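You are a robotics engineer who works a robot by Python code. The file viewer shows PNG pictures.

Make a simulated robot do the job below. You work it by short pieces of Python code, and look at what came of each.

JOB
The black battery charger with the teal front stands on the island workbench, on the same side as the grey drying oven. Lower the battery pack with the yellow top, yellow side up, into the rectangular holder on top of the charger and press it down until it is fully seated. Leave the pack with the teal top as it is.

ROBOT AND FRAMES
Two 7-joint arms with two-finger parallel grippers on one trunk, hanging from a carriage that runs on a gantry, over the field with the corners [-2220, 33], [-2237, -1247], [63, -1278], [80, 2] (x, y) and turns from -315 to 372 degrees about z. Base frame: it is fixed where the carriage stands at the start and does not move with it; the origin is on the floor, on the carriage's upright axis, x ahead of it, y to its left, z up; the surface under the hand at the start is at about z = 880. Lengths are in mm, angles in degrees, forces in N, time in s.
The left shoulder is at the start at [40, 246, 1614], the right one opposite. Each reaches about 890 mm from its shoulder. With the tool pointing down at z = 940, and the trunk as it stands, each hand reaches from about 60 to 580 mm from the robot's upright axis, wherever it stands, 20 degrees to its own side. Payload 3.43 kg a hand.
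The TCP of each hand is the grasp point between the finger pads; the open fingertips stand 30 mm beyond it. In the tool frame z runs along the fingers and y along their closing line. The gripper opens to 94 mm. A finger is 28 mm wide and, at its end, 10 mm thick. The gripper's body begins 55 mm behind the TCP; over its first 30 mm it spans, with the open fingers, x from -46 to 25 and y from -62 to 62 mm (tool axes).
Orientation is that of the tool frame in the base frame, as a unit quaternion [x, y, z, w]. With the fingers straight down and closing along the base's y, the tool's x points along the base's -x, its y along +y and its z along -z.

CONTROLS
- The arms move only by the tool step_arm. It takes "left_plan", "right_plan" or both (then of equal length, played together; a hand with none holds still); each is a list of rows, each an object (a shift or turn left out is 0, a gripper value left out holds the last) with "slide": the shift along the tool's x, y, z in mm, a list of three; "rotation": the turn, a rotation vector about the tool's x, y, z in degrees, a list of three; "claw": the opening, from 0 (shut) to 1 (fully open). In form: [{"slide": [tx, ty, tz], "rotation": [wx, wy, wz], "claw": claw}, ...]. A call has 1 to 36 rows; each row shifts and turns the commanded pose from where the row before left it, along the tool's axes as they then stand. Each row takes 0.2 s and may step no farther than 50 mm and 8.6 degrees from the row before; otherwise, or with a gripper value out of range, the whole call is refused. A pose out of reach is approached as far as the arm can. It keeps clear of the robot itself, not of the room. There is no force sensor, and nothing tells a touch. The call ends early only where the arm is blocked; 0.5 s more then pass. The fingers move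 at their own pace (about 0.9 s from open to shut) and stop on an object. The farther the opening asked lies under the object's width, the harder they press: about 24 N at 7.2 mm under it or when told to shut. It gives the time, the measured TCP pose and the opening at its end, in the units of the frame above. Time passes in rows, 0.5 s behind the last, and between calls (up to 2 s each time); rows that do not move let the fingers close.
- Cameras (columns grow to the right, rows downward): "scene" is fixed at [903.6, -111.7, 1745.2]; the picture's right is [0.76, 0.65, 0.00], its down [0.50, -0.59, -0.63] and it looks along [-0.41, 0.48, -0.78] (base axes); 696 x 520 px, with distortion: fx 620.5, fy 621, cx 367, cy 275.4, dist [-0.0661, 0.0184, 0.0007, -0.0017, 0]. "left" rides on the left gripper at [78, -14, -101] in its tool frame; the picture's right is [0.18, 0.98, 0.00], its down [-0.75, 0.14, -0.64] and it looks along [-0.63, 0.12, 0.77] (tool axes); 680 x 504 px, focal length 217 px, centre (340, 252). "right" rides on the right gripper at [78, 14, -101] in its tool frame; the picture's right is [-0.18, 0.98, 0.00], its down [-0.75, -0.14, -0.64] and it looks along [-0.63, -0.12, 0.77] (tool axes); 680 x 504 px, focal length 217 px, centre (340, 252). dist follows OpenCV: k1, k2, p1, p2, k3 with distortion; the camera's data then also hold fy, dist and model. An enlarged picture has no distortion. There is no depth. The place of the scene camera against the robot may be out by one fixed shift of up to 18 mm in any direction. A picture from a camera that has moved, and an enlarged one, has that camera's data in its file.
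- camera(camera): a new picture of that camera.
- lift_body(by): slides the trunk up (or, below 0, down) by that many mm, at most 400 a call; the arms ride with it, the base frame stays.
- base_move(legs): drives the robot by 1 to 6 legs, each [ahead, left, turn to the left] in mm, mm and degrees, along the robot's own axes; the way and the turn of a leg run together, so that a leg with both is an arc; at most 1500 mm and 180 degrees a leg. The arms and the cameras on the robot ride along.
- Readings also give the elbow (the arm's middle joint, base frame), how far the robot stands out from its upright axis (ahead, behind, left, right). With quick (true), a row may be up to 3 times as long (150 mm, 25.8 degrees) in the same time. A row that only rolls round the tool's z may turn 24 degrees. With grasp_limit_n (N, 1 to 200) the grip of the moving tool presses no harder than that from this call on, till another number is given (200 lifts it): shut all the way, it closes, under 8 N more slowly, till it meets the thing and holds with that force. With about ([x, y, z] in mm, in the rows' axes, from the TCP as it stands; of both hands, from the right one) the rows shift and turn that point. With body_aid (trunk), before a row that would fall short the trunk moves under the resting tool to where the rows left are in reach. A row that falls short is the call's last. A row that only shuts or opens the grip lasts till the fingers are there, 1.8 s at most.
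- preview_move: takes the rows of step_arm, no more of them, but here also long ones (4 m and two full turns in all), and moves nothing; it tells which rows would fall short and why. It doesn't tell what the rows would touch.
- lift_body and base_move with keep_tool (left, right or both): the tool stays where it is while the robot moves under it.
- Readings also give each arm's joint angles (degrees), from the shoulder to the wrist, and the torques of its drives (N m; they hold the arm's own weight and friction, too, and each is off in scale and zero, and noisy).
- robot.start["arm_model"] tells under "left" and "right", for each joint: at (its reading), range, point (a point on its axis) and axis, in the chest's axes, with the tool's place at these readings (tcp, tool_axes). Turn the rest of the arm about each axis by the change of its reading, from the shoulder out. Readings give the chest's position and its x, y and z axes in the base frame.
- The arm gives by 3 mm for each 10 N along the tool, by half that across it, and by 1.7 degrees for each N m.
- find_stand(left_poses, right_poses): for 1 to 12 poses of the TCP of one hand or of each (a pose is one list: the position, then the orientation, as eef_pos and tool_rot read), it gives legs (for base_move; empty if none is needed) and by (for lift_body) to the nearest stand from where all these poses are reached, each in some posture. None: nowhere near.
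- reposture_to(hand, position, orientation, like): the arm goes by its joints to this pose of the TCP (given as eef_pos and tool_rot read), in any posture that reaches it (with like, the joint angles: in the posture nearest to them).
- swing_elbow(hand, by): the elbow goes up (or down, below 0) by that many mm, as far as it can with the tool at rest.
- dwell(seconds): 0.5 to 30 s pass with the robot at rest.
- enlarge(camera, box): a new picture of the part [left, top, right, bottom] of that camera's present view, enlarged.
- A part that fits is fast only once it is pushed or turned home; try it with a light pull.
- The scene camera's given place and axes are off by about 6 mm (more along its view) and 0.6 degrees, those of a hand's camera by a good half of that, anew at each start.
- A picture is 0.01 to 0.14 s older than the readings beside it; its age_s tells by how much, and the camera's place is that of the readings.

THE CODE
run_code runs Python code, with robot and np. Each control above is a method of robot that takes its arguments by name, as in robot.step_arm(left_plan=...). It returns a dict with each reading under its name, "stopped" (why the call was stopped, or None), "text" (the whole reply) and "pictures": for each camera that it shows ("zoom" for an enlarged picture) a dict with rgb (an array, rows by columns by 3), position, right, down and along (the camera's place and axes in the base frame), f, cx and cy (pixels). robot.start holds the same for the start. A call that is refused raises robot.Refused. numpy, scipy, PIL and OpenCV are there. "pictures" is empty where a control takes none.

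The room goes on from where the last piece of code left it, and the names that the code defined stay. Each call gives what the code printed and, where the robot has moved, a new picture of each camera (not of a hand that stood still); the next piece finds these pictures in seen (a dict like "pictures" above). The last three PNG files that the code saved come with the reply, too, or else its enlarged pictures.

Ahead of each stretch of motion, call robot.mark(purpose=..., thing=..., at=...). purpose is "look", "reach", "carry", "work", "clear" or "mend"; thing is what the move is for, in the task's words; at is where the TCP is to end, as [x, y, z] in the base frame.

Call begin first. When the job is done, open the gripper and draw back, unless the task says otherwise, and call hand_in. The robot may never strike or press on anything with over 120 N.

Request:
begin()

```text
The code runs in /workdir/runs/start0.
t: 0.0
left_eef_pos: [435.7, 463.1, 1170.7]
left_tool_rot: [0.0, 1.0, 0.0, 0.001]
left_grip_width: 94.0
left_joint angles: [9.1, 6.5, 26.0, 95.4, 6.4, -106.6, -32.8]
left_joint torques: [11.09, 7.68, 0.61, 9.46, 0.05, 0.08, 0.01]
left_elbow: [121.3, 294.7, 1288.5]
right_eef_pos: [573.1, 8.6, 1222.0]
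right_tool_rot: [0.001, 1.0, 0.001, 0.0]
right_grip_width: 94.0
right_joint angles: [34.8, -15.0, -22.2, 65.1, 5.1, -102.6, 21.6]
right_joint torques: [15.07, -11.13, 0.04, 7.04, 0.04, 0.02, 0.01]
right_elbow: [248.6, -148.8, 1366.2]
trunk travel left (down, up): [-767.0, 14.0]
robot x, y, heading: [-0.4, 2.2, 0.2]
stands out: [623.0, 94.0, 525.0, 316.0]
chest position: [0.1, 0.3, 1615.1]
chest axes: [[1.0, 0.0, 0.0], [0.0, 1.0, 0.0], [0.0, 0.0, 1.0]]
at 0 s; pictures: scene, right, left
```

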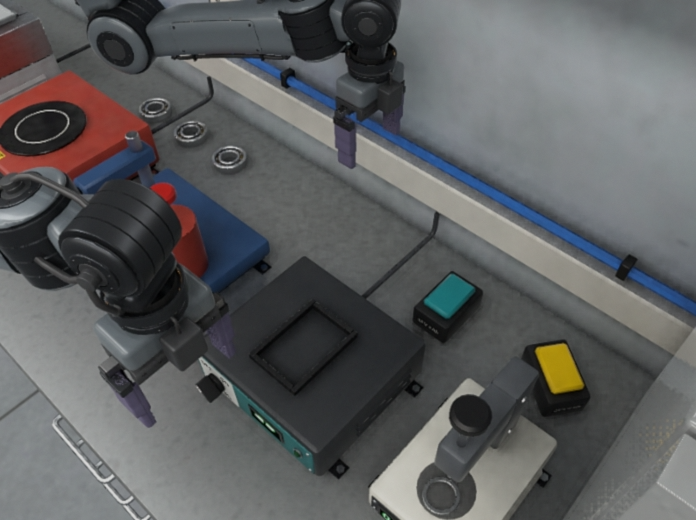

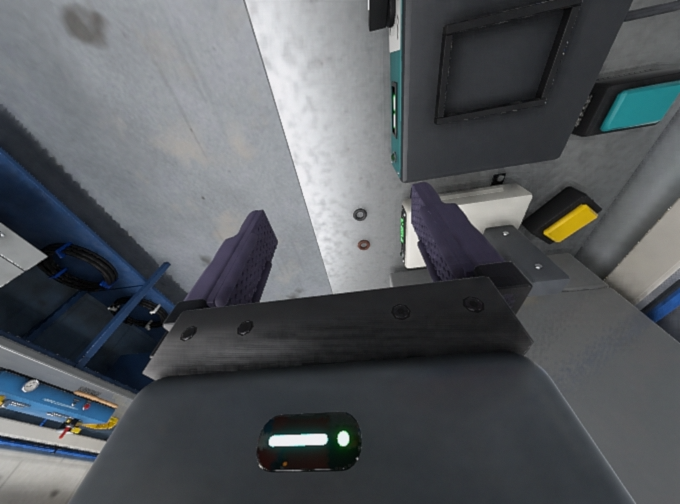

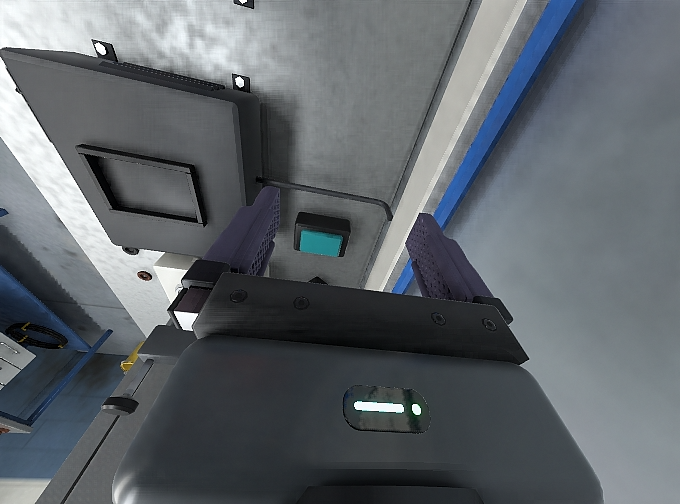

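```python
import pprint
print(robot.start.keys())
for k,v in robot.start['pictures'].items():
    print(k,{a:b for a,b in v.items() if a!='rgb'})
pprint.pprint(robot.start['arm_model'])
from PIL import Image
z1=robot.enlarge(camera='scene',box=[490,320,620,430])
z2=robot.enlarge(camera='scene',box=[230,280,380,410])
z3=robot.enlarge(camera='scene',box=[390,250,510,360])
for z in (z1,z2,z3):
    print({a:b for a,b in z['pictures']['zoom'].items() if a!='rgb'}, z['pictures']['zoom']['rgb'].shape)
```

```text
dict_keys(['stopped', 'text', 't', 'left_eef_pos', 'left_tool_rot', 'left_grip_width', 'left_joint angles', 'left_joint torques', 'left_elbow', 'right_eef_pos', 'right_tool_rot', 'right_grip_width', 'right_joint angles', 'right_joint torques', 'right_elbow', 'trunk travel left (down, up)', 'robot x, y, heading', 'stands out', 'chest position', 'chest axes', 'pictures', 'arm_model'])
scene {'position': array([ 903.6, -111.7, 1745.2]), 'right': array([0.7612, 0.6485, 0.    ]), 'down': array([ 0.5045, -0.5921, -0.6284]), 'along': array([-0.4075,  0.4783, -0.7779]), 'f': 620.5, 'cx': 367.0, 'cy': 275.4, 'fy': 621.0, 'dist': array([-0.0661,  0.0184,  0.0007, -0.0017,  0.    ]), 'model': 'radial', 'age_s': 0.085}
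right {'position': array([ 493.9,   24.3, 1322.6]), 'right': array([ 1.828e-01,  9.831e-01, -5.000e-04]), 'down': array([ 0.7536, -0.1398,  0.6423]), 'along': array([ 0.6314, -0.1178, -0.7665]), 'f': 216.7, 'cx': 340.0, 'cy': 252.0, 'age_s': 0.03}
left {'position': array([ 358.1,  448.6, 1271.7]), 'right': array([-0.1855,  0.9826,  0.0016]), 'down': array([0.7539, 0.1412, 0.6416]), 'along': array([ 0.6303,  0.1202, -0.767 ]), 'f': 216.7, 'cx': 340.0, 'cy': 252.0, 'age_s': 0.023}
{'left': {'at': [9.11, 6.53, 25.96, 95.43, 6.36, -106.57, -32.75],
          'axis': [[0.0, -1.0, 0.0],
                   [0.9874, 0.0, 0.1583],
                   [-0.1573, -0.1137, 0.981],
                   [0.4484, -0.8933, -0.0316],
                   [-0.2399, -0.1543, 0.9584],
                   [0.541, -0.841, 0.0],
                   [0.0, 0.0, 1.0]],
          'point': [[40.0, 173.2, 0.0],
                    [40.0, 246.2, 0.0],
                    [56.0, 257.7, -99.7],
                    [120.8, 298.3, -326.4],
                    [372.0, 422.6, -276.1],
                    [435.0, 463.1, -253.8],
                    [435.0, 463.1, -308.8]],
          'range': [[-66.0, 170.0],
                    [-23.0, 147.0],
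                    [-147.0, 147.0],
                    [2.0, 144.0],
                    [-84.0, 84.0],
                    [-115.0, 115.0],
                    [-172.0, 172.0]],
          'slides': [False, False, False, False, False, False, False],
          'tcp': [435.0, 463.1, -443.8],
          'tool_axes': [[-1.0, 0.0, 0.0], [0.0, 1.0, 0.0], [0.0, 0.0, -1.0]]},
 'right': {'at': [34.81, -15.0, -22.23, 65.06, 5.07, -102.62, 21.63],
           'axis': [[0.0, -1.0, 0.0],
                    [-0.821, 0.0, -0.5709],
                    [0.5514, 0.2588, -0.7931],
                    [0.4474, -0.8941, 0.0193],
                    [0.2031, 0.0805, -0.9759],
                    [0.3687, -0.9296, 0.0],
                    [0.0, 0.0, -1.0]],
           'point': [[40.0, -173.2, 0.0],
                     [40.0, -246.2, 0.0],
                     [96.0, -219.9, -80.6],
                     [248.8, -147.1, -249.6],
                     [501.7, -19.9, -218.6],
                     [572.6, 8.3, -201.5],
                     [572.6, 8.3, -256.5]],
           'range': [[-66.0, 170.0],
                     [-23.0, 147.0],
                     [-147.0, 147.0],
                     [2.0, 144.0],
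                     [-84.0, 84.0],
                     [-115.0, 115.0],
                     [-172.0, 172.0]],
           'slides': [False, False, False, False, False, False, False],
           'tcp': [572.6, 8.3, -391.5],
           'tool_axes': [[-1.0, 0.0, 0.0], [0.0, 1.0, 0.0], [0.0, 0.0, -1.0]]}}
{'position': array([ 903.6, -111.7, 1745.2]), 'right': array([0.7612, 0.6485, 0.    ]), 'down': array([ 0.5045, -0.5921, -0.6284]), 'along': array([-0.4075,  0.4783, -0.7779]), 'f': 2862.0, 'cx': -529.9, 'cy': -206.2, 'age_s': 0.085} (517, 696, 3)
{'position': array([ 903.6, -111.7, 1745.2]), 'right': array([0.7612, 0.6485, 0.    ]), 'down': array([ 0.5045, -0.5921, -0.6284]), 'along': array([-0.4075,  0.4783, -0.7779]), 'f': 2459.2, 'cx': 594.6, 'cy': -18.3, 'age_s': 0.085} (517, 696, 3)
{'position': array([ 903.6, -111.7, 1745.2]), 'right': array([0.7612, 0.6485, 0.    ]), 'down': array([ 0.5045, -0.5921, -0.6284]), 'along': array([-0.4075,  0.4783, -0.7779]), 'f': 2905.4, 'cx': -42.8, 'cy': 119.4, 'age_s': 0.085} (517, 696, 3)
at 0 s; pictures: 002_zoom.png, 003_zoom.png, 004_zoom.png
```

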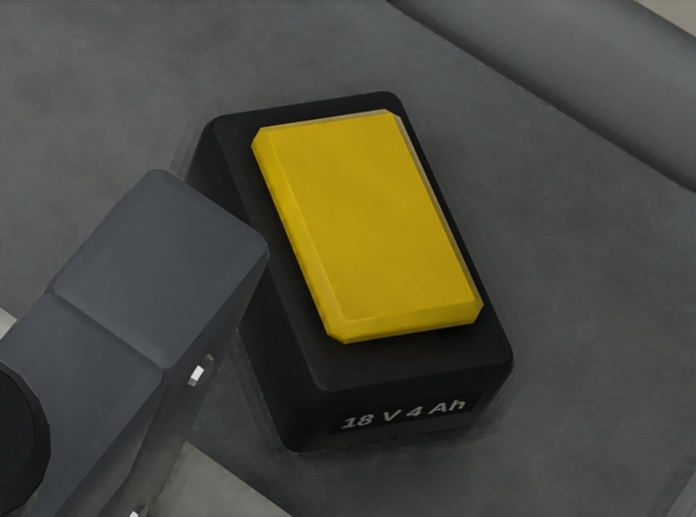

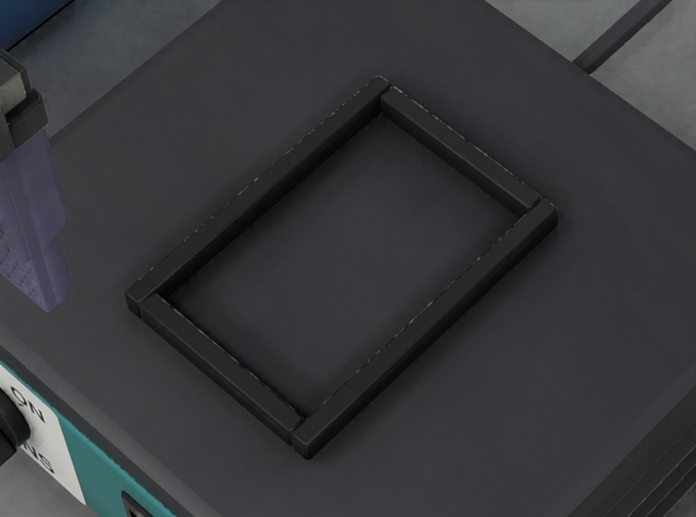

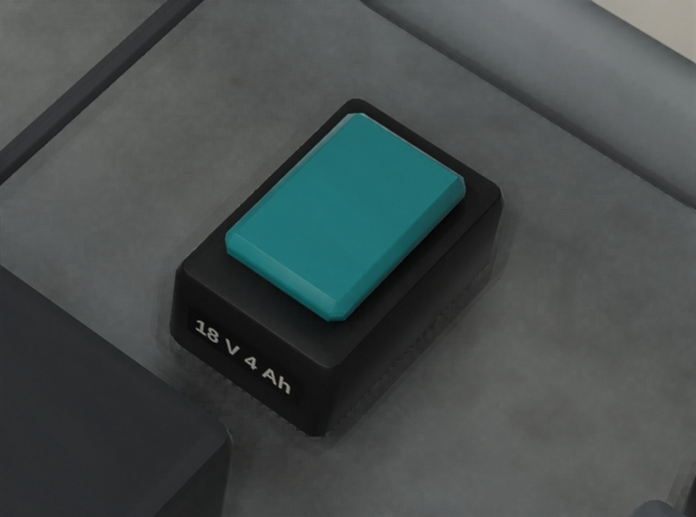

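```python
Z={}
Z['sy']=z1['pictures']['zoom'];Z['sh']=z2['pictures']['zoom'];Z['st']=z3['pictures']['zoom']
Z['ry']=robot.enlarge(camera='right',box=[505,170,625,260])['pictures']['zoom']
Z['rh']=robot.enlarge(camera='right',box=[415,0,605,140])['pictures']['zoom']
Z['lh']=robot.enlarge(camera='left',box=[65,125,225,245])['pictures']['zoom']
for k in ('ry','rh','lh'):
    print({a:b for a,b in Z[k].items() if a!='rgb'}, Z[k]['rgb'].shape)
```

```text
{'position': array([ 493.9,   24.3, 1322.6]), 'right': array([ 1.828e-01,  9.831e-01, -5.000e-04]), 'down': array([ 0.7536, -0.1398,  0.6423]), 'along': array([ 0.6314, -0.1178, -0.7665]), 'f': 1213.8, 'cx': -920.0, 'cy': 459.2, 'age_s': 0.03} (504, 680, 3)
{'position': array([ 493.9,   24.3, 1322.6]), 'right': array([ 1.828e-01,  9.831e-01, -5.000e-04]), 'down': array([ 0.7536, -0.1398,  0.6423]), 'along': array([ 0.6314, -0.1178, -0.7665]), 'f': 775.7, 'cx': -268.4, 'cy': 901.9, 'age_s': 0.03} (504, 680, 3)
{'position': array([ 358.1,  448.6, 1271.7]), 'right': array([-0.1855,  0.9826,  0.0016]), 'down': array([0.7539, 0.1412, 0.6416]), 'along': array([ 0.6303,  0.1202, -0.767 ]), 'f': 910.3, 'cx': 1159.0, 'cy': 533.4, 'age_s': 0.023} (504, 680, 3)
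at 0 s; pictures: 005_zoom.png, 006_zoom.png, 007_zoom.png
```

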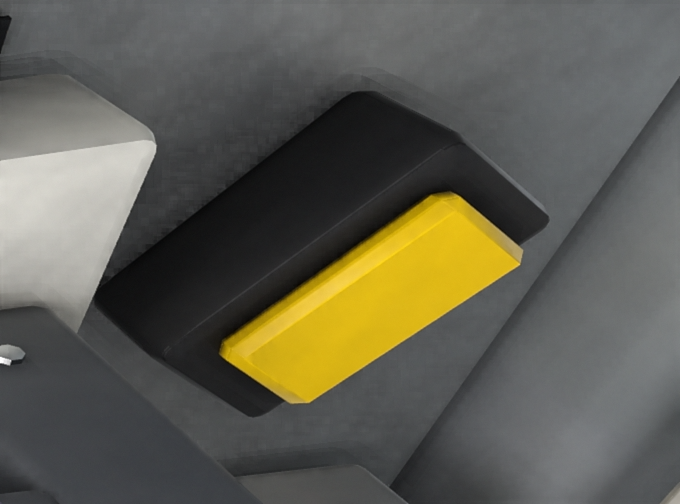

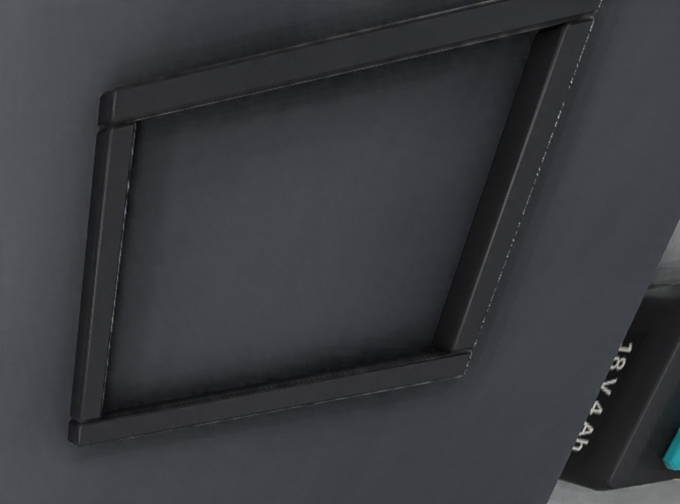

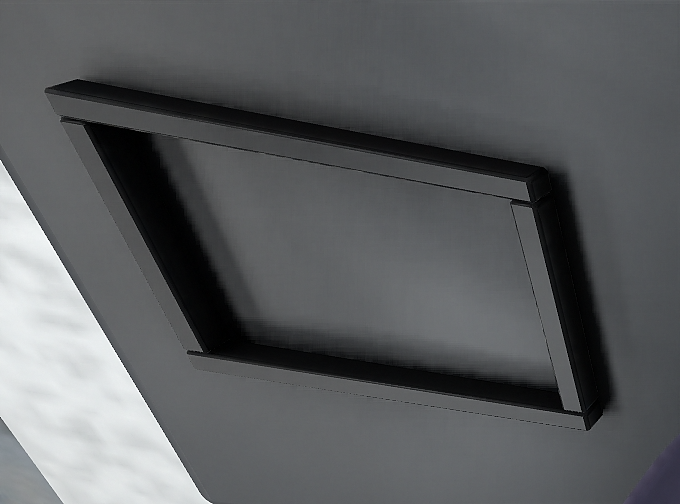

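```python
def ray(c,u,v):
    d=np.array(c['along'])+np.array(c['right'])*(u-c['cx'])/c['f']+np.array(c['down'])*(v-c['cy'])/c['f']
    return np.array(c['position'],float),d/np.linalg.norm(d)
def tri(obs):
    A=np.zeros((3,3));b=np.zeros(3);rs=[ray(*o) for o in obs]
    for p,d in rs:
        M=np.eye(3)-np.outer(d,d);A+=M;b+=M@p
    X=np.linalg.solve(A,b)
    return X,[round(float(np.linalg.norm((np.eye(3)-np.outer(d,d))@(X-p))),1) for p,d in rs]
def onz(c,u,v,z):
    p,d=ray(c,u,v);return p+d*(z-p[2])/d[2]
def proj(c,X):
    X=np.array(X,float)-c['position'];z=X@c['along']
    return np.stack([c['cx']+c['f']*(X@c['right'])/z,c['cy']+c['f']*(X@c['down'])/z],-1)
np.set_printoptions(precision=1,suppress=True)
H={'A':[('sh',125,293),('rh',113,90),('lh',46,91)],'B':[('sh',381,75),('lh',529,181)],'C':[('sh',558,207),('rh',473,375),('lh',586,430)],'D':[('sh',305,447),('rh',78,445),('lh',192,367)]}
for k,o in H.items():
    print(k,tri([(Z[a],u,v) for a,u,v in o]))
    if len(o)==3: print('   hands',tri([(Z[a],u,v) for a,u,v in o[1:]]))
# yellow top
Y={'a':[('sy',268,137),('ry',455,208)],'b':[('sy',393,115),('ry',521,263)],'c':[('sy',476,302),('ry',309,402)],'d':[('sy',342,320),('ry',250,356)]}
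for k,o in Y.items(): print(k,tri([(Z[a],u,v) for a,u,v in o]))
Y={'a':[('sy',213,118),('ry',458,143)],'b':[('sy',398,91),('ry',550,217)],'c':[('sy',515,362),('ry',254,418)],'d':[('sy',322,392),('ry',163,353)],'d0':[('sy',293,454),('ry',94,297)]}
for k,o in Y.items(): print(k,tri([(Z[a],u,v) for a,u,v in o]))
```

```text
A (array([479.6, 141. , 989.4]), [9.3, 2.2, 9.4])
   hands (array([482.6, 145.1, 987.6]), [4.7, 4.7])
B (array([481.8, 271. , 988.8]), [9.0, 9.0])
C (array([573. , 271.4, 992.8]), [10.8, 3.5, 8.0])
   hands (array([576.3, 277.4, 991.9]), [1.6, 1.6])
D (array([571.9, 139.7, 989.8]), [9.8, 1.8, 8.6])
   hands (array([575.8, 143.9, 987.3]), [3.2, 3.2])
a (array([775.9, 441.5, 950.4]), [4.8, 4.8])
b (array([802.9, 474.4, 951.6]), [4.6, 4.6])
c (array([857. , 430.2, 951. ]), [4.5, 4.5])
d (array([828.3, 397.2, 952.2]), [5.0, 5.0])
a (array([756.9, 442.4, 940.1]), [4.0, 4.0])
b (array([797.7, 495.3, 935. ]), [3.9, 3.9])
c (array([875.8, 428.4, 936.7]), [4.3, 4.3])
d (array([835. , 380.5, 936.3]), [4.5, 4.5])
d0 (array([835.6, 380.1, 895.4]), [4.8, 4.8])
at 0 s; pictures: none, as the robot has not moved
```

```python
Z['sl']=robot.enlarge(camera='scene',box=[305,70,435,180])['pictures']['zoom']
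Z['sr']=robot.enlarge(camera='scene',box=[85,290,265,440])['pictures']['zoom']
Z['sm']=robot.enlarge(camera='scene',box=[400,280,696,520])['pictures']['zoom']
```

```text
at 0 s; pictures: 008_zoom.png, 009_zoom.png, 010_zoom.png
```

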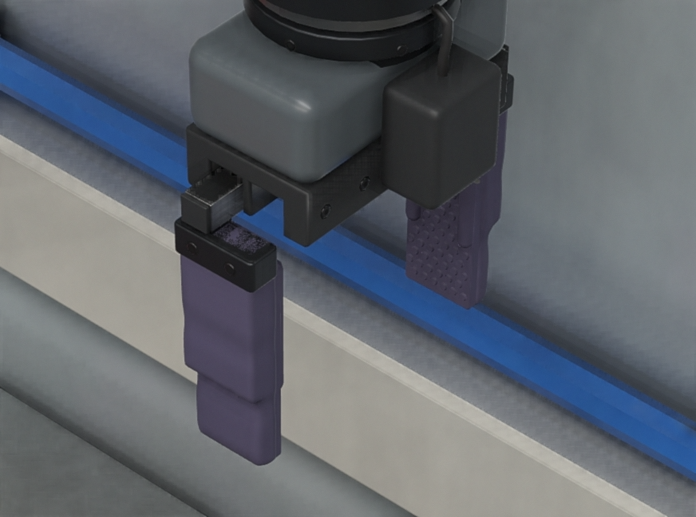

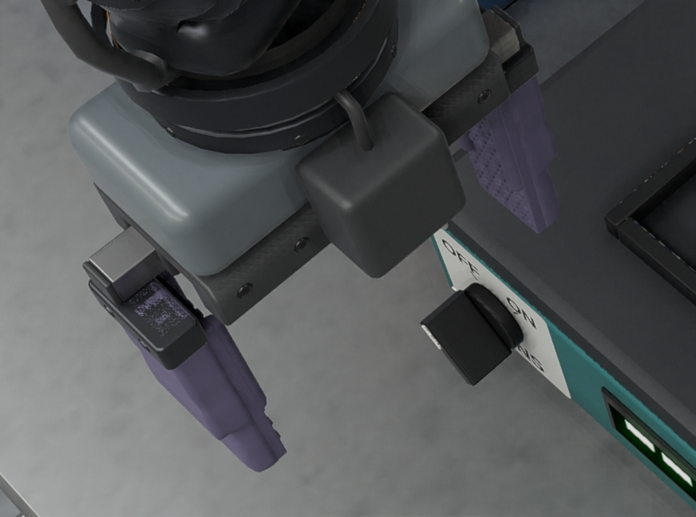

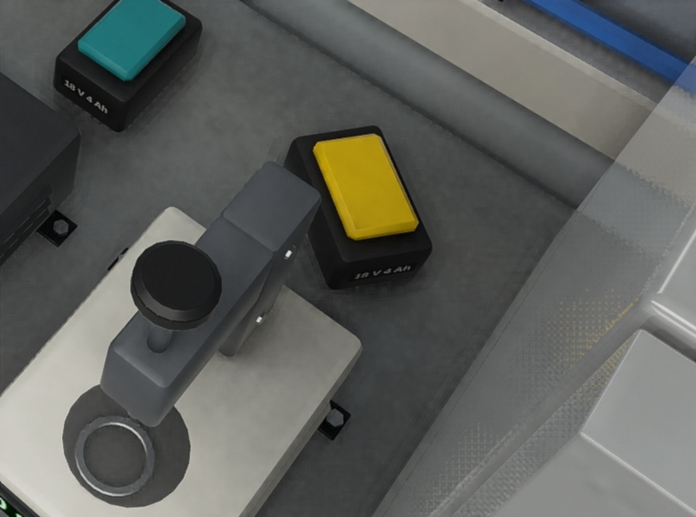

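```python
Z['rm']=robot.enlarge(camera='right',box=[440,150,680,330])['pictures']['zoom']
Z['lt']=robot.enlarge(camera='left',box=[265,190,385,290])['pictures']['zoom']
Z['rt']=robot.enlarge(camera='right',box=[560,50,680,150])['pictures']['zoom']
```

```text
at 0 s; pictures: 011_zoom.png, 012_zoom.png, 013_zoom.png
```

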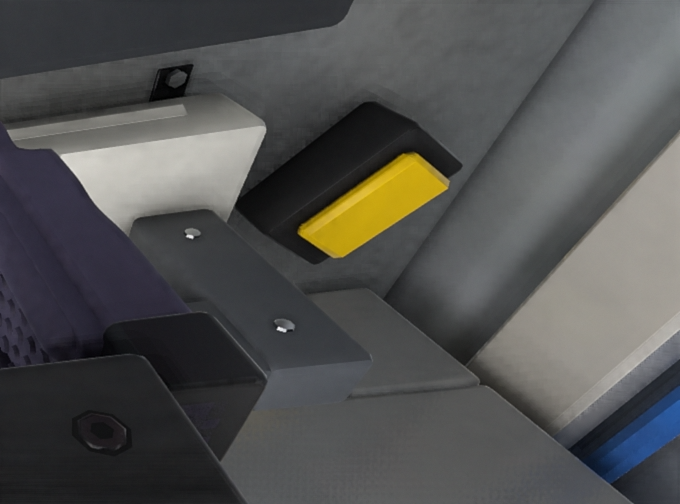

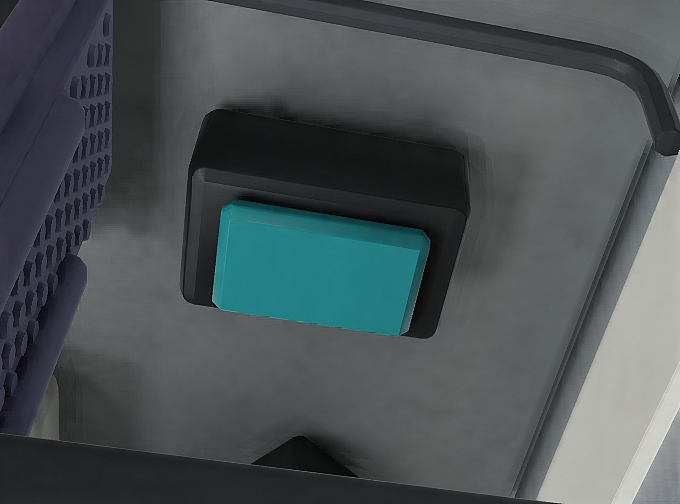

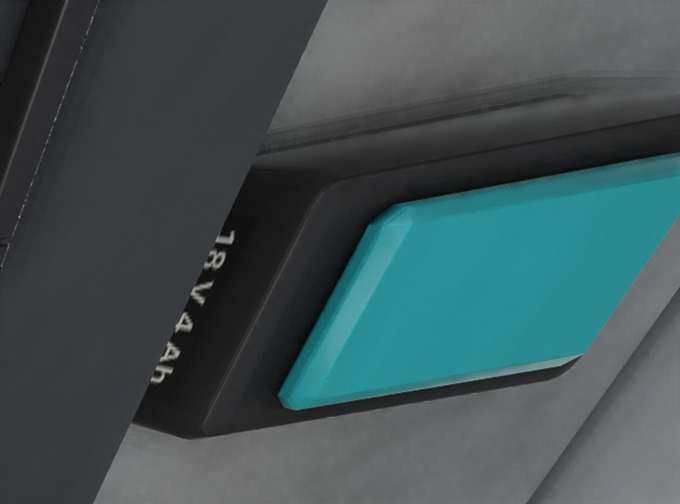

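```python
from scipy.optimize import least_squares
from scipy.spatial.transform import Rotation as R
def adj(c,p):
    r=R.from_rotvec(np.radians(p[3:6])).as_matrix();o=dict(c)
    o['position']=c['position']+p[:3]
    for k in('right','down','along'):o[k]=r@c[k]
    return o
pts={k:v for k,v in H.items()}
pts.update({
'ta':[('st',250,234),('rt',412,225),('lt',236,222)],
'tb':[('st',361,116),('lt',419,249)],
'tc':[('st',457,177),('lt',400,335),('rt',584,355)],
'td':[('st',347,297),('rt',303,409),('lt',224,311)],
'ya':[('sy',268,137),('ry',457,210)],'yb':[('sy',393,115),('ry',521,263)],'yc':[('sy',476,302),('ry',309,402)],'yd':[('sy',342,320),('ry',250,356)],
'Ya':[('sy',213,118),('ry',458,143)],'Yb':[('sy',398,91),('ry',550,217)],'Yc':[('sy',515,362),('ry',254,418)],'Yd':[('sy',322,392),('ry',163,353)],'Yd0':[('sy',293,454),('ry',94,297)],
'Ta':[('st',177,268),('rt',326,185),('lt',195,168)],'Td':[('st',332,370),('rt',202,437),('lt',184,300)],'Tc':[('st',503,192),('lt',434,338)],
'colA':[('sm',268,160),('rm',372,357)],
'wb':[('sm',172,206),('rm',266,124)],
})
known=[('sl',198,432,(421.7,406.1,1140.7)),('sl',263,468,(449.7,406.1,1140.7)),('sl',282,457,(449.7,416.1,1140.7)),('sl',406,278,(421.7,510.1,1140.7)),('sl',471,312,(449.7,510.1,1140.7)),('sl',488,299,(449.7,520.1,1140.7)),
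('sr',257,475,(587.1,-48.4,1192)),('sr',289,452,(587.1,-38.4,1192)),('sr',538,237,(587.1,55.6,1192)),('sr',561,219,(587.1,65.6,1192))]
names=list(pts);X0=np.array([tri([(Z[a],u,v) for a,u,v in pts[n]])[0] for n in names])
def res(x):
    P={'s':x[0:6],'r':x[6:12],'l':x[12:18]};X=x[18:].reshape(-1,3);r=[]
    C={k:adj(c,P[k[0]]) for k,c in Z.items()}
    for n,Xi in zip(names,X):
        for a,u,v in pts[n]: r+=list((proj(C[a],Xi)-[u,v])/3)
    for a,u,v,Xi in known: r+=list((proj(C[a],Xi)-[u,v])/6)
    r+=list(P['s']/[10,10,10,.5,.5,.5])+list(P['r']/[2.5,2.5,2.5,.3,.3,.3])+list(P['l']/[2.5,2.5,2.5,.3,.3,.3])
    return np.array(r)
s=least_squares(res,np.r_[np.zeros(18),X0.ravel()],loss='soft_l1')
np.set_printoptions(precision=2,suppress=True)
print(s.x[:18].reshape(3,6),s.cost)
P0={'s':s.x[0:6],'r':s.x[6:12],'l':s.x[12:18]}
W=dict(zip(names,s.x[18:].reshape(-1,3)))
for n in names:print(n,W[n])
print(np.round(res(s.x),1))
```

```text
[[ 8.44 -0.49  6.89  0.43 -0.43  0.02]
 [ 3.53 -0.33 -3.4  -0.09 -0.04  0.08]
 [-1.84 -1.65  0.07 -0.2   0.11 -0.35]] 15.371856078689184
A [482.5  142.07 987.44]
B [484.85 273.75 988.56]
C [576.95 272.45 990.51]
D [575.29 140.08 988.16]
ta [599.58 423.23 935.63]
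tb [599.75 492.4  936.65]
tc [642.98 491.73 937.67]
td [645.43 420.85 934.83]
ya [788.   459.71 936.38]
yb [815.94 494.09 936.5 ]
yc [871.48 447.71 936.69]
yd [841.86 413.59 937.89]
Ya [768.6  461.03 924.1 ]
Yb [810.82 515.84 918.91]
Yc [890.92 445.8  922.09]
Yd [848.81 396.23 921.68]
Yd0 [849.69 396.12 879.11]
Ta [586.41 404.17 923.92]
Td [652.66 403.88 923.77]
Tc [653.98 508.21 922.8 ]
colA [ 793.85  319.09 1094.57]
wb [735.31 341.53 942.35]
[-0.   0.3  0.7  0.7 -0.2 -0.8 -0.1 -0.   0.   0.   0.1 -1.  -1.1 -0.5
  0.2  0.7 -0.4 -0.1 -0.1  0.   0.2  0.3 -1.7 -0.1  0.1  1.4  0.6 -0.4
 -0.2  0.1  0.2  0.2  0.6  0.2 -0.5  0.1  0.  -0.5  0.1  4.1  0.6 -0.2
 -0.2  0.1  0.2 -1.  -0.6  0.   0.1 -0.3 -0.2  0.   0.  -0.  -0.  -0.
  0.2 -0.6 -0.5 -0.  -0.1  0.4  0.2 -0.  -0.1  0.8  0.5 -0.  -0.1  0.4
  0.4  0.  -0.   0.   0.   0.   0.  -0.1 -0.1 -0.   0.9 -0.4 -0.1 -0.
 -0.5 -0.5 -0.1 -0.1 -0.3 -0.3  0.2  0.5  0.3 -0.2 -0.3 -0.3 -0.   0.
  0.   0.  -0.1  0.2  0.1  0.  -0.  -0.   0.1  0.4  0.4 -0.4 -0.3  0.1
 -0.3  0.2 -0.1  0.   0.4  0.5 -0.2  0.2 -0.2  0.2  0.1 -0.4  0.8 -0.
  0.7  0.9 -0.9  0.   1.4 -0.1 -1.4 -0.3 -0.1  0.3 -0.7 -0.7  0.  -0.7
  0.4 -1.2]
at 0 s; pictures: none, as the robot has not moved
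```

```python
C={k:adj(c,P0[k[0]]) for k,c in Z.items()}
np.set_printoptions(precision=1,suppress=True)
print('pipe/table', onz(C['sm'],240,0,880),onz(C['sm'],575,208,880),onz(C['rm'],385,300,880),onz(C['rm'],597,0,880))
print('oven foot',onz(C['sm'],375,515,880),onz(C['sm'],575,208,880), onz(C['rm'],300,295,880),onz(C['rm'],370,288,880))
def line_tri(c1,a1,b1,c2,a2,b2):
    ns=[];ds=[]
    for c,a,b in((c1,a1,b1),(c2,a2,b2)):
        p,d1=ray(c,*a);_,d2=ray(c,*b);n=np.cross(d1,d2);n/=np.linalg.norm(n);ns.append(n);ds.append(n@p)
    return [np.linalg.solve(np.array(ns+[[1,0,0]]),ds+[x]) for x in(600,900)]
print('duct low edge',line_tri(C['sm'],(350,0),(612,162),C['rm'],(470,360),(680,133)))
print('duct top edge',line_tri(C['sm'],(462,0),(660,112),C['rm'],(556,432),(680,318)))
print('knob',[onz(C['sm'],176,275,z) for z in (1100,1130,1160)])
print('oven pts',[onz(C['sm'],652,303,z) for z in (1000,1100,1200,1300)])
print('oven pts r',[onz(C['rm'],483,385,z) for z in (900,1000,1100)])
def quat_yaw(xdir):
    a=np.radians(xdir);x=np.array([np.cos(a),np.sin(a),0]);z=np.array([0,0,-1.]);y=np.cross(z,x)
    return R.from_matrix(np.stack([x,y,z],1)).as_quat()
poses=[[829.5,454,930,*quat_yaw(140)],[829.5,454,1080,*quat_yaw(140)],[530,207,1090,*quat_yaw(89)],[530,207,1010,*quat_yaw(89)]]
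poses=[[float(a) for a in p] for p in poses]
r=robot.find_stand(left_poses=poses);print(r['text'])
r=robot.find_stand(right_poses=poses);print(r['text'])
```

```text
pipe/table [651.4 581.6 880. ] [956.  576.9 880. ] [991.4 574.3 880. ] [717.8 579.4 880. ]
oven foot [952.4 274.1 880. ] [956.  576.9 880. ] [969.8 491.5 880. ] [972.1 552.8 880. ]
duct low edge [array([600. , 563.8, 978.4]), array([900. , 551.7, 979.7])]
duct top edge [array([ 600. ,  561.3, 1037. ]), array([ 900. ,  549.2, 1047.6])]
knob [array([ 795.8,  219.4, 1100. ]), array([ 801.1,  204.1, 1130. ]), array([ 806.5,  188.9, 1160. ])]
oven pts [array([1015.1,  449.3, 1000. ]), array([1001.4,  374.6, 1100. ]), array([ 987.7,  300. , 1200. ]), array([ 974. ,  225.3, 1300. ])]
oven pts r [array([1118. ,  708.6,  900. ]), array([ 969.9,  545.3, 1000. ]), array([ 821.9,  382. , 1100. ])]
legs: None
by: None
legs: None
by: None
at 0 s; pictures: scene
```

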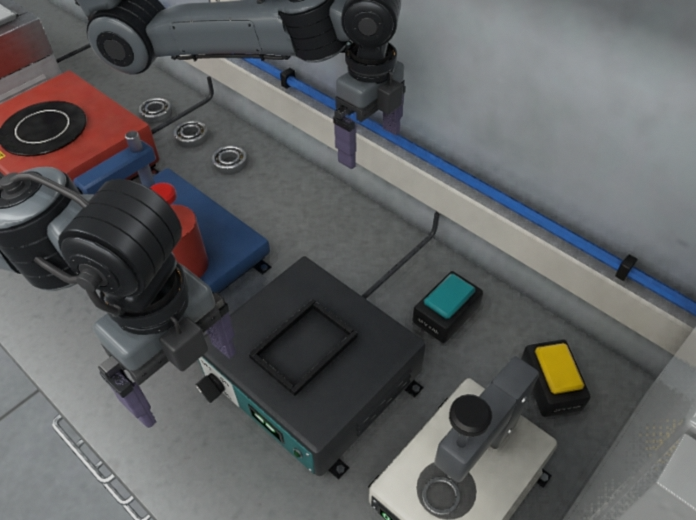

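```python
for p in poses:
    r=robot.find_stand(left_poses=[p]);print(p[:3],r['legs'],r['by'])
def Rtool(xdir,tilt=0):
    return R.from_quat(quat_yaw(xdir))*R.from_rotvec([0,np.radians(tilt),0])
for xd in (140,-40):
  for t in (-30,-15,0,15,30):
    Rt=Rtool(xd,t)
    r=robot.find_stand(left_poses=[[829.5,454,930,*map(float,Rt.as_quat())]]);print(xd,t,Rt.as_matrix()[:,2].round(2).tolist(),r['legs'],r['by'])
```

```text
[829.5, 454.0, 930.0] [[79.5, -1.1, 0.0], [0.0, 0.0, -60.0]] -300.0
[829.5, 454.0, 1080.0] [[79.5, -1.1, 0.0], [0.0, 0.0, -30.0]] -300.0
[530.0, 207.0, 1090.0] [] -100.0
[530.0, 207.0, 1010.0] [] -200.0
140 -30 [0.38, -0.32, -0.87] [[79.5, -1.1, 0.0], [0.0, 0.0, -30.0]] -300.0
140 -15 [0.2, -0.17, -0.97] [[79.5, -1.1, 0.0], [0.0, 0.0, -30.0]] -300.0
140 0 [0.0, 0.0, -1.0] [[79.5, -1.1, 0.0], [0.0, 0.0, -60.0]] -300.0
140 15 [-0.2, 0.17, -0.97] None None
140 30 [-0.38, 0.32, -0.87] None None
-40 -30 [-0.38, 0.32, -0.87] None None
-40 -15 [-0.2, 0.17, -0.97] None None
-40 0 [0.0, -0.0, -1.0] [[79.5, -1.1, 0.0], [0.0, 0.0, -60.0]] -300.0
-40 15 [0.2, -0.17, -0.97] [[79.5, -1.1, 0.0], [0.0, 0.0, -30.0]] -300.0
-40 30 [0.38, -0.32, -0.87] [[79.5, -1.1, 0.0], [0.0, 0.0, -30.0]] -300.0
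at 0 s; pictures: scene
```

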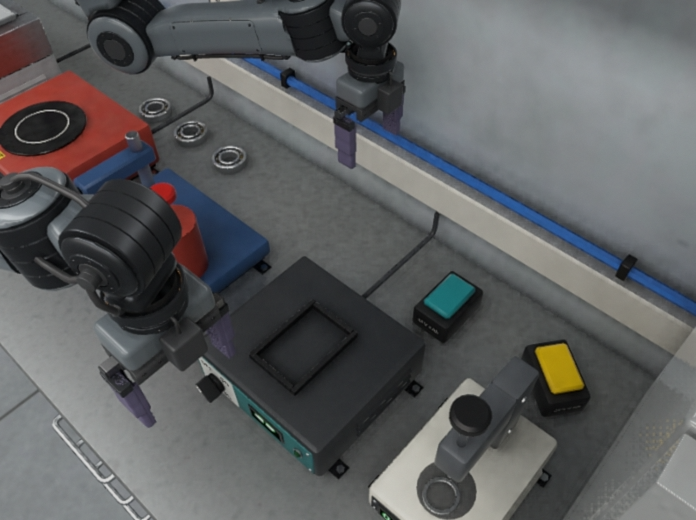

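```python
AM=robot.start['arm_model']
def fk(q,hand='left'):
    m=AM[hand];T=np.eye(4);P=[];A=[]
    for qi,at,ax,pt in zip(q,m['at'],m['axis'],m['point']):
        ax=np.array(ax)/np.linalg.norm(ax);pt=np.array(pt)
        P.append(T[:3,:3]@pt+T[:3,3]);A.append(T[:3,:3]@ax)
        r=R.from_rotvec(ax*np.radians(qi-at)).as_matrix();M=np.eye(4);M[:3,:3]=r;M[:3,3]=pt-r@pt;T=T@M
    return T[:3,:3]@np.array(m['tcp'])+T[:3,3],T[:3,:3]@np.array(m['tool_axes']).T,np.array(P),np.array(A)
RG=np.array(AM['left']['range'])
def ik(p,Rm,stand,q0,w=0.02):
    x,y,h,cz=stand;Rb=R.from_euler('z',h,degrees=True).as_matrix();o=np.array([x,y,cz])
    pc=Rb.T@(np.array(p)-o);Rc=Rb.T@Rm
    def f(q):
        t,r,_,_=fk(q);return np.r_[t-pc,np.degrees(R.from_matrix(r@Rc.T).as_rotvec())*3,w*(q-q0)]
    s=least_squares(f,np.clip(q0,RG[:,0]+2.1,RG[:,1]-2.1),bounds=(RG[:,0]+2,RG[:,1]-2))
    P=fk(s.x)[2]
    return s.x,np.linalg.norm(s.fun[:6]),Rb@P[3]+o
q0=np.array(AM['left']['at'])
for h in (-25,-35,-45,-55):
  for cz in (1400,1350,1300,1250):
    q,e,el=ik([829.5,454,930],Rtool(140).as_matrix(),(79,1,h,cz),q0)
    q2,e2,el2=ik([829.5,454,1060],Rtool(140).as_matrix(),(79,1,h,cz),q)
    print(h,cz,q.round(0),round(e,1),el.round(0),'| up',q2.round(0),round(e2,1))
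Z['sb']=robot.enlarge(camera='scene',box=[0,60,300,330])['pictures']['zoom']
Z['sf']=robot.enlarge(camera='scene',box=[170,330,400,500])['pictures']['zoom']
Z['lw']=robot.enlarge(camera='left',box=[0,0,340,252])['pictures']['zoom']
```

```text
-25 1400 [ 51.  40.  27.  10.  -0. -70. -62.] 8.8 [ 509.  324. 1265.] | up [ 44.  37.  31.  42.   1. -98. -63.] 0.0
-25 1350 [ 47.  39.  30.  25.  -4. -83. -58.] 0.1 [ 500.  324. 1197.] | up [  46.   38.   32.   47.   -5. -104.  -58.] 0.0
-25 1300 [ 44.  37.  32.  38.  -6. -93. -57.] 0.0 [ 493.  321. 1133.] | up [  50.   39.   31.   50.   -7. -110.  -57.] 0.0
-25 1250 [  45.   37.   33.   45.   -6. -100.  -57.] 0.0 [ 495.  321. 1085.] | up [  55.   41.   25.   49.   -0. -113.  -62.] 6.9
-35 1400 [ 33.  45.  46.  25.  -5. -78. -60.] 0.1 [ 514.  309. 1224.] | up [  30.   42.   50.   52.   -6. -102.  -61.] 0.0
-35 1350 [ 29.  42.  50.  40.  -7. -90. -59.] 0.0 [ 502.  303. 1154.] | up [  33.   43.   50.   56.   -8. -108.  -60.] 0.0
-35 1300 [ 29.  41.  51.  49.  -7. -98. -60.] 0.0 [ 502.  300. 1102.] | up [  35.   46.   45.   59.   -0. -113.  -65.] 3.9
-35 1250 [  31.   42.   50.   54.   -6. -105.  -61.] 0.0 [ 507.  301. 1059.] | up [  40.   49.   42.   58.   -0. -113.  -65.] 23.7
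-45 1400 [ 16.  47.  67.  33.  -7. -82. -63.] 0.0 [ 519.  286. 1200.] | up [  17.   45.   70.   56.   -8. -104.  -63.] 0.0
-45 1350 [ 15.  44.  69.  46.  -7. -92. -63.] 0.0 [ 512.  280. 1139.] | up [  19.   47.   69.   60.   -7. -110.  -64.] 0.0
-45 1300 [  16.   44.   69.   53.   -6. -100.  -64.] 0.0 [ 514.  278. 1090.] | up [  20.   50.   65.   63.   -0. -113.  -69.] 11.1
-45 1250 [  17.   46.   69.   58.   -5. -107.  -65.] 0.0 [ 520.  280. 1047.] | up [  22.   53.   63.   63.   -0. -113.  -69.] 31.1
-55 1400 [  1.  49.  88.  33.  -7. -82. -67.] 0.0 [ 531.  265. 1201.] | up [   2.   48.   89.   56.   -8. -104.  -67.] 0.0
-55 1350 [  1.  46.  89.  45.  -6. -92. -68.] 0.0 [ 525.  258. 1139.] | up [   3.   50.   89.   60.   -6. -110.  -68.] 0.0
-55 1300 [   2.   47.   89.   53.   -5. -100.  -69.] 0.0 [ 527.  257. 1090.] | up [   2.   53.   87.   62.   -0. -113.  -73.] 10.8
-55 1250 [   2.   48.   88.   58.   -4. -106.  -70.] 0.0 [ 533.  259. 1048.] | up [   3.   56.   87.   63.   -0. -113.  -73.] 30.9
at 0 s; pictures: 032_zoom.png, 033_zoom.png, 034_zoom.png
```

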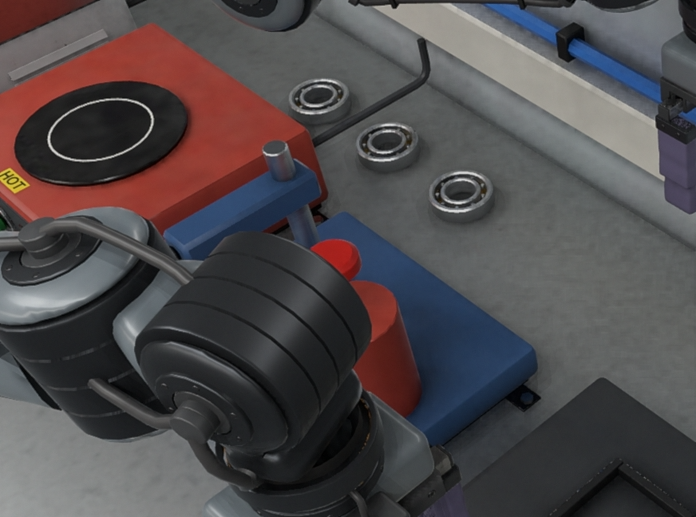

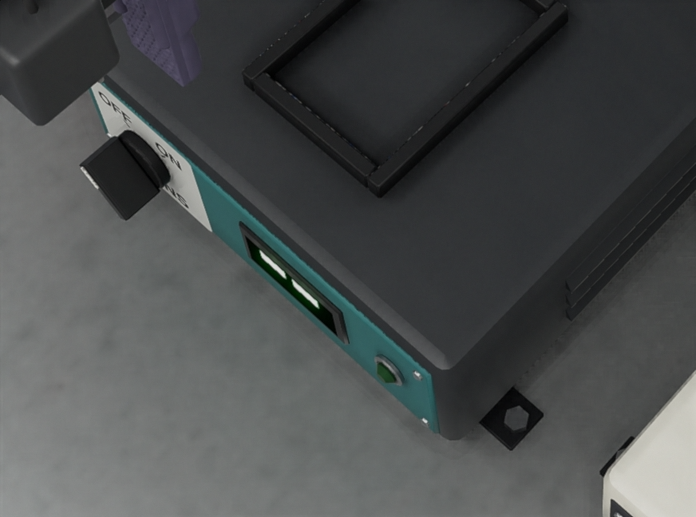

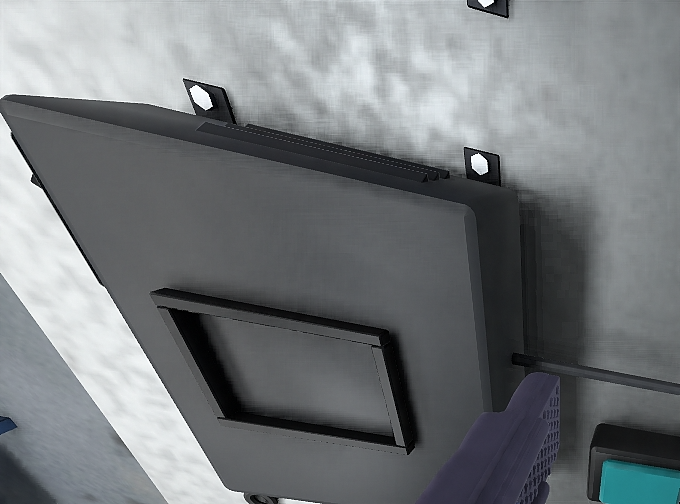

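```python
q=q0.copy()
def show(tag,p,xd,st):
    global q
    q,e,el=ik(p,Rtool(xd).as_matrix(),st,q);print(tag,np.round(p),q.round(0),round(e,1),el.round(0))
for t in np.linspace(0,1,5)[1:]: show('turn',[435.7,463.1,1170.7],180,(79*t,1,-40*t,1615))
for t in np.linspace(0,1,5)[1:]: show('reach',np.array([435.7,463.1,1170.7])*(1-t)+t*np.array([829.5,454,1185]),180-40*t,(79,1,-40,1615))
show('down',[829.5,454,933],140,(79,1,-40,1365))
show('up',[829.5,454,1063],140,(79,1,-40,1495))
for t in np.linspace(0,1,5)[1:]: show('carry',np.array([829.5,454,1063])*(1-t)+t*np.array([530,207,1063]),140-51*t,(79,1,-40,1495))
show('ins',[530,207,1020],89,(79,1,-40,1495))
show('clear',[530,207,1120],89,(79,1,-40,1495))
C={k:adj(c,P0[k[0]]) for k,c in Z.items()}
def drop(c,top,uv):
    zs=np.arange(0,60,.25);e=[np.linalg.norm(proj(c,top-[0,0,d])-uv) for d in zs];return zs[np.argmin(e)],min(e)
print('wall h',drop(C['lh'],W['A'],[80,80]),drop(C['lh'],W['B'],[549,168]),drop(C['lh'],W['C'],[602,412]),drop(C['sh'],W['D'],[308,461]))
for n,(u,v) in dict(iA=(84,123),iB=(511,200),iC=(563,409),iD=(203,352)).items(): print(n,onz(C['lh'],u,v,988.5))
for n,(u,v) in dict(iA=(136,122),iB=(566,22),iC=(460,350),iD=(103,417)).items(): print(n,onz(C['rh'],u,v,988.5))
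```

```text
turn [ 436.  463. 1171.] [   1.    4.   41.  105.    8. -108.  -39.] 0.0 [ 137.  275. 1279.]
turn [ 436.  463. 1171.] [  -4.   -0.   57.  111.   10. -109.  -47.] 0.0 [ 161.  244. 1276.]
turn [ 436.  463. 1171.] [  -6.   -5.   75.  115.   13. -109.  -57.] 0.0 [ 195.  208. 1276.]
turn [ 436.  463. 1171.] [  -5.   -7.   93.  115.   17. -109.  -69.] 0.0 [ 236.  176. 1276.]
reach [ 534.  461. 1174.] [  -4.    3.   83.  106.   14. -109.  -66.] 0.0 [ 285.  215. 1279.]
reach [ 633.  459. 1178.] [   1.   15.   75.   92.   11. -107.  -66.] 0.0 [ 351.  244. 1295.]
reach [ 731.  456. 1181.] [   9.   27.   68.   73.    7. -101.  -67.] 0.0 [ 426.  265. 1331.]
reach [ 830.  454. 1185.] [ 23.  43.  58.  42.   2. -89. -69.] 0.0 [ 509.  287. 1410.]
down [830. 454. 933.] [ 23.  43.  58.  41.   2. -89. -69.] 0.0 [ 510.  287. 1160.]
up [ 830.  454. 1063.] [ 23.  43.  58.  41.   2. -89. -69.] 0.0 [ 510.  287. 1290.]
carry [ 755.  392. 1063.] [  12.   24.   63.   76.   -2. -103.  -76.] 0.0 [ 430.  239. 1205.]
carry [ 680.  330. 1063.] [   6.    8.   64.   98.   -7. -109.  -84.] 0.0 [ 357.  191. 1168.]
carry [ 605.  269. 1063.] [   1.   -6.   62.  115.  -11. -111.  -90.] 0.0 [ 280.  144. 1155.]
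carry [ 530.  207. 1063.] [  -7.  -20.   57.  129.  -16. -109.  -95.] 0.0 [ 194.  108. 1168.]
ins [ 530  207 1020] [  -9.  -20.   56.  123.  -16. -102.  -93.] 0.0 [ 184.  117. 1169.]
clear [ 530  207 1120] [ -13.  -15.   48.  137.   -0. -113. -100.] 14.3 [ 184.  149. 1166.]
wall h (np.float64(10.75), np.float64(1.177522386285022)) (np.float64(12.0), np.float64(0.3230345430339664)) (np.float64(13.0), np.float64(1.6929785688353904)) (np.float64(10.75), np.float64(1.7667634448686744))
iA [490.6 148.8 988.5]
iB [492.1 266.7 988.5]
iC [569.5 264.9 988.5]
iD [567.6 147.  988.5]
iA [490.3 148.7 988.5]
iB [491.4 266.  988.5]
iC [569.4 267.8 988.5]
iD [567.6 148.1 988.5]
at 0 s; pictures: none, as the robot has not moved
```

```python
robot.mark(purpose='reach',thing='battery pack with the yellow top',at=[829.5,454,930])
r=robot.base_move(legs=[[79,-1.5,0],[0,0,-40]],keep_tool='left')
print(r['text'])
```

```text
t: 7.9
left_eef_pos: [433.4, 464.1, 1170.2]
left_tool_rot: [-0.001, 1.0, 0.0, 0.001]
left_grip_width: 94.0
left_joint angles: [-5.0, -6.8, 93.4, 114.8, 16.7, -109.1, -69.2]
left_joint torques: [-2.13, 9.16, 1.58, 9.44, 0.01, 0.16, -0.06]
left_elbow: [238.2, 176.7, 1274.7]
right_eef_pos: [523.4, -361.7, 1222.6]
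right_tool_rot: [0.341, 0.94, 0.0, 0.001]
right_grip_width: 94.0
right_joint angles: [34.8, -15.0, -22.2, 65.1, 5.1, -102.6, 21.6]
right_joint torques: [15.63, -10.16, -0.22, 6.86, 0.01, -0.04, 0.04]
right_elbow: [171.6, -272.7, 1364.1]
trunk travel left (down, up): [-767.0, 14.0]
robot x, y, heading: [78.3, -2.1, -39.9]
stands out: [623.0, 100.0, 643.0, 316.0]
chest position: [78.3, -1.6, 1614.5]
chest axes: [[0.7676, -0.6409, 0.0], [0.6409, 0.7676, 0.0], [0.0, 0.0, 1.0]]
at 8 s; pictures: scene, right
```

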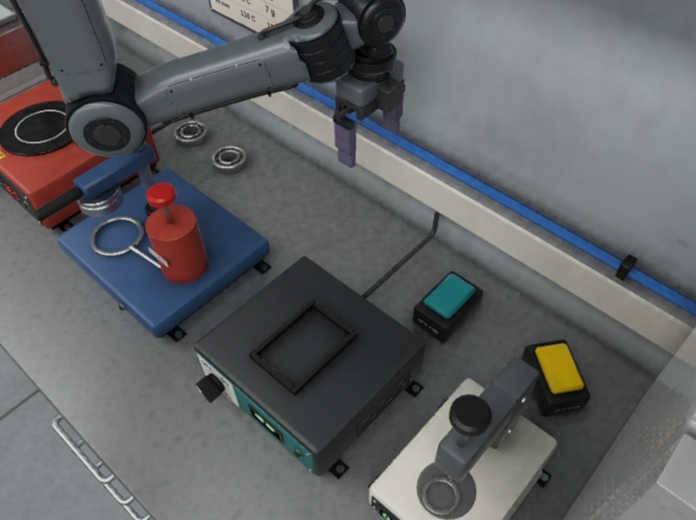

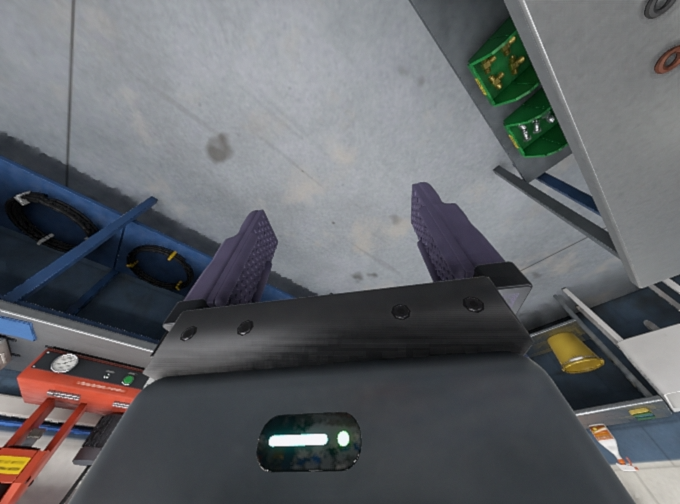

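```python
def pose(r): return np.array(r['left_eef_pos'],float),R.from_quat(r['left_tool_rot'])
def rows_from(p,Rc,seq,claw=None):
    out=[]
    for i,(pn,Rn) in enumerate(seq):
        row={'slide':[float(a) for a in Rc.inv().apply(np.array(pn)-p)],'rotation':[float(a) for a in np.degrees((Rc.inv()*Rn).as_rotvec())]}
        if claw is not None: row['claw']=float(claw[i] if np.ndim(claw) else claw)
        out.append(row);p,Rc=np.array(pn,float),Rn
    return out
def ease(n):
    v=np.minimum(np.minimum(np.arange(1,n+1),np.arange(n,0,-1))-0.4,max(1,n/4));return np.cumsum(v)/v.sum()
def line(p,Rc,p1,R1,n):
    rv=(Rc.inv()*R1).as_rotvec()
    return [(p+(np.array(p1)-p)*t,Rc*R.from_rotvec(rv*t)) for t in ease(n)]
p,Rc=pose(r)
rows=rows_from(p,Rc,line(p,Rc,[829.5,454,1180],Rtool(140),12))
print(max(np.linalg.norm(a['slide']) for a in rows))
pv=robot.preview_move(left_plan=rows);print(pv['text'])
```

```text
43.08151316908011
every row is in reach
at 8 s; pictures: scene
```

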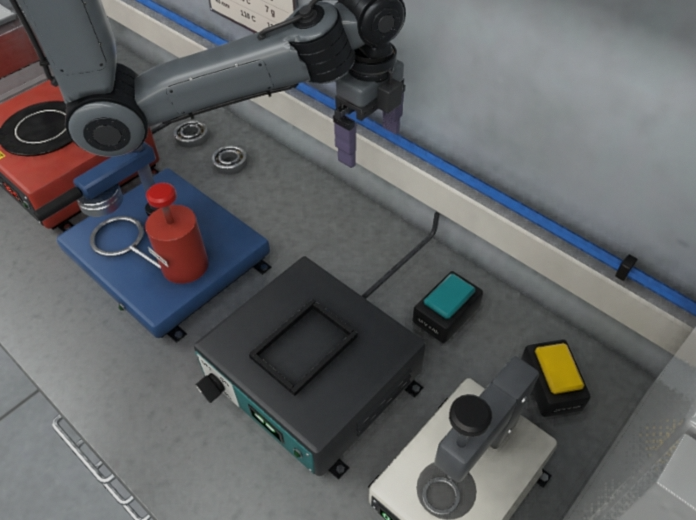

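```python
r=robot.step_arm(left_plan=rows);print(r['text'])
```

```text
t: 10.7
left_eef_pos: [829.0, 455.1, 1180.0]
left_tool_rot: [0.344, 0.939, 0.0, -0.003]
left_grip_width: 94.0
left_joint angles: [23.6, 43.9, 57.5, 39.3, 0.0, -88.3, -67.7]
left_joint torques: [9.07, 22.43, 0.27, 9.66, 0.15, 0.25, -0.01]
left_elbow: [511.8, 289.2, 1414.2]
right_eef_pos: [523.2, -361.8, 1222.5]
right_tool_rot: [0.341, 0.94, 0.0, 0.001]
right_grip_width: 94.0
right_joint angles: [34.8, -15.0, -22.2, 65.1, 5.1, -102.6, 21.6]
right_joint torques: [15.91, -10.82, -0.37, 6.48, 0.16, -0.06, -0.09]
right_elbow: [171.6, -272.7, 1364.1]
left joints allow a turn about the tool's z of: [150.0, -280.0]
trunk travel left (down, up): [-767.0, 14.0]
robot x, y, heading: [78.3, -2.2, -39.9]
stands out: [623.0, 94.0, 894.0, 316.0]
chest position: [78.2, -1.7, 1614.4]
chest axes: [[0.7677, -0.6408, -0.0001], [0.6408, 0.7677, -0.0002], [0.0002, 0.0001, 1.0]]
at 11 s; pictures: scene, left
```

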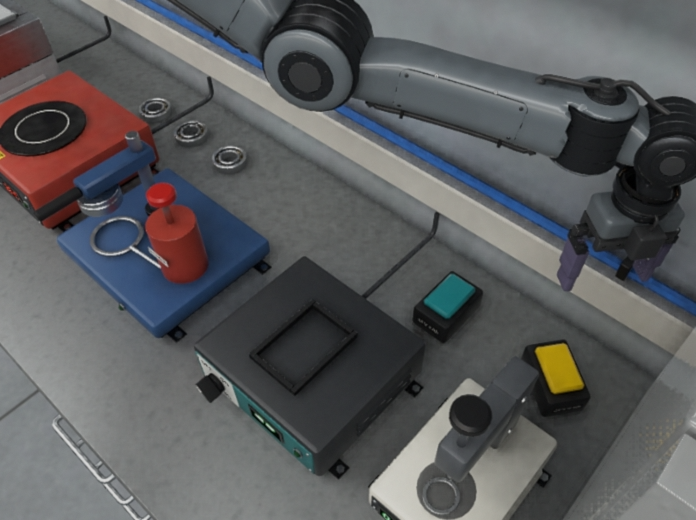

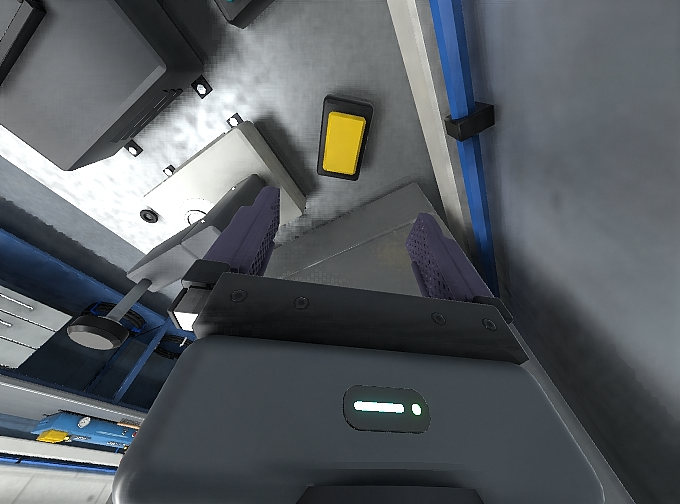

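```python
r1=r
Z['l1y']=robot.enlarge(camera='left',box=[280,88,415,188])['pictures']['zoom']
Z['s1g']=robot.enlarge(camera='scene',box=[536,170,696,310])['pictures']['zoom']
Z['l1k']=robot.enlarge(camera='left',box=[40,160,300,360])['pictures']['zoom']
Z['l1']=seen['left']
print({a:b for a,b in Z['l1y'].items() if a!='rgb'})
C={k:adj(c,P0[k[0]]) for k,c in Z.items()}
for n in ('ya','yb','yc','yd','Ya','Yb','Yc','Yd'):print(n,proj(C['l1y'],W[n]))
```

```text
{'position': array([ 760.3,  493.4, 1282.5]), 'right': array([ 0.5,  0.9, -0. ]), 'down': array([ 0.7, -0.4,  0.6]), 'along': array([ 0.6, -0.3, -0.8]), 'f': 1091.8, 'cx': 302.2, 'cy': 826.2, 'age_s': 0.024}
ya [261.2 121.3]
yb [422.5 151.9]
yc [367.  416.4]
yd [224.2 389.3]
Ya [229.2  37.4]
Yb [480.4  76.9]
Yc [387.4 454.8]
Yd [194.  418.8]
at 11 s; pictures: 041_zoom.png, 042_zoom.png, 043_zoom.png
```

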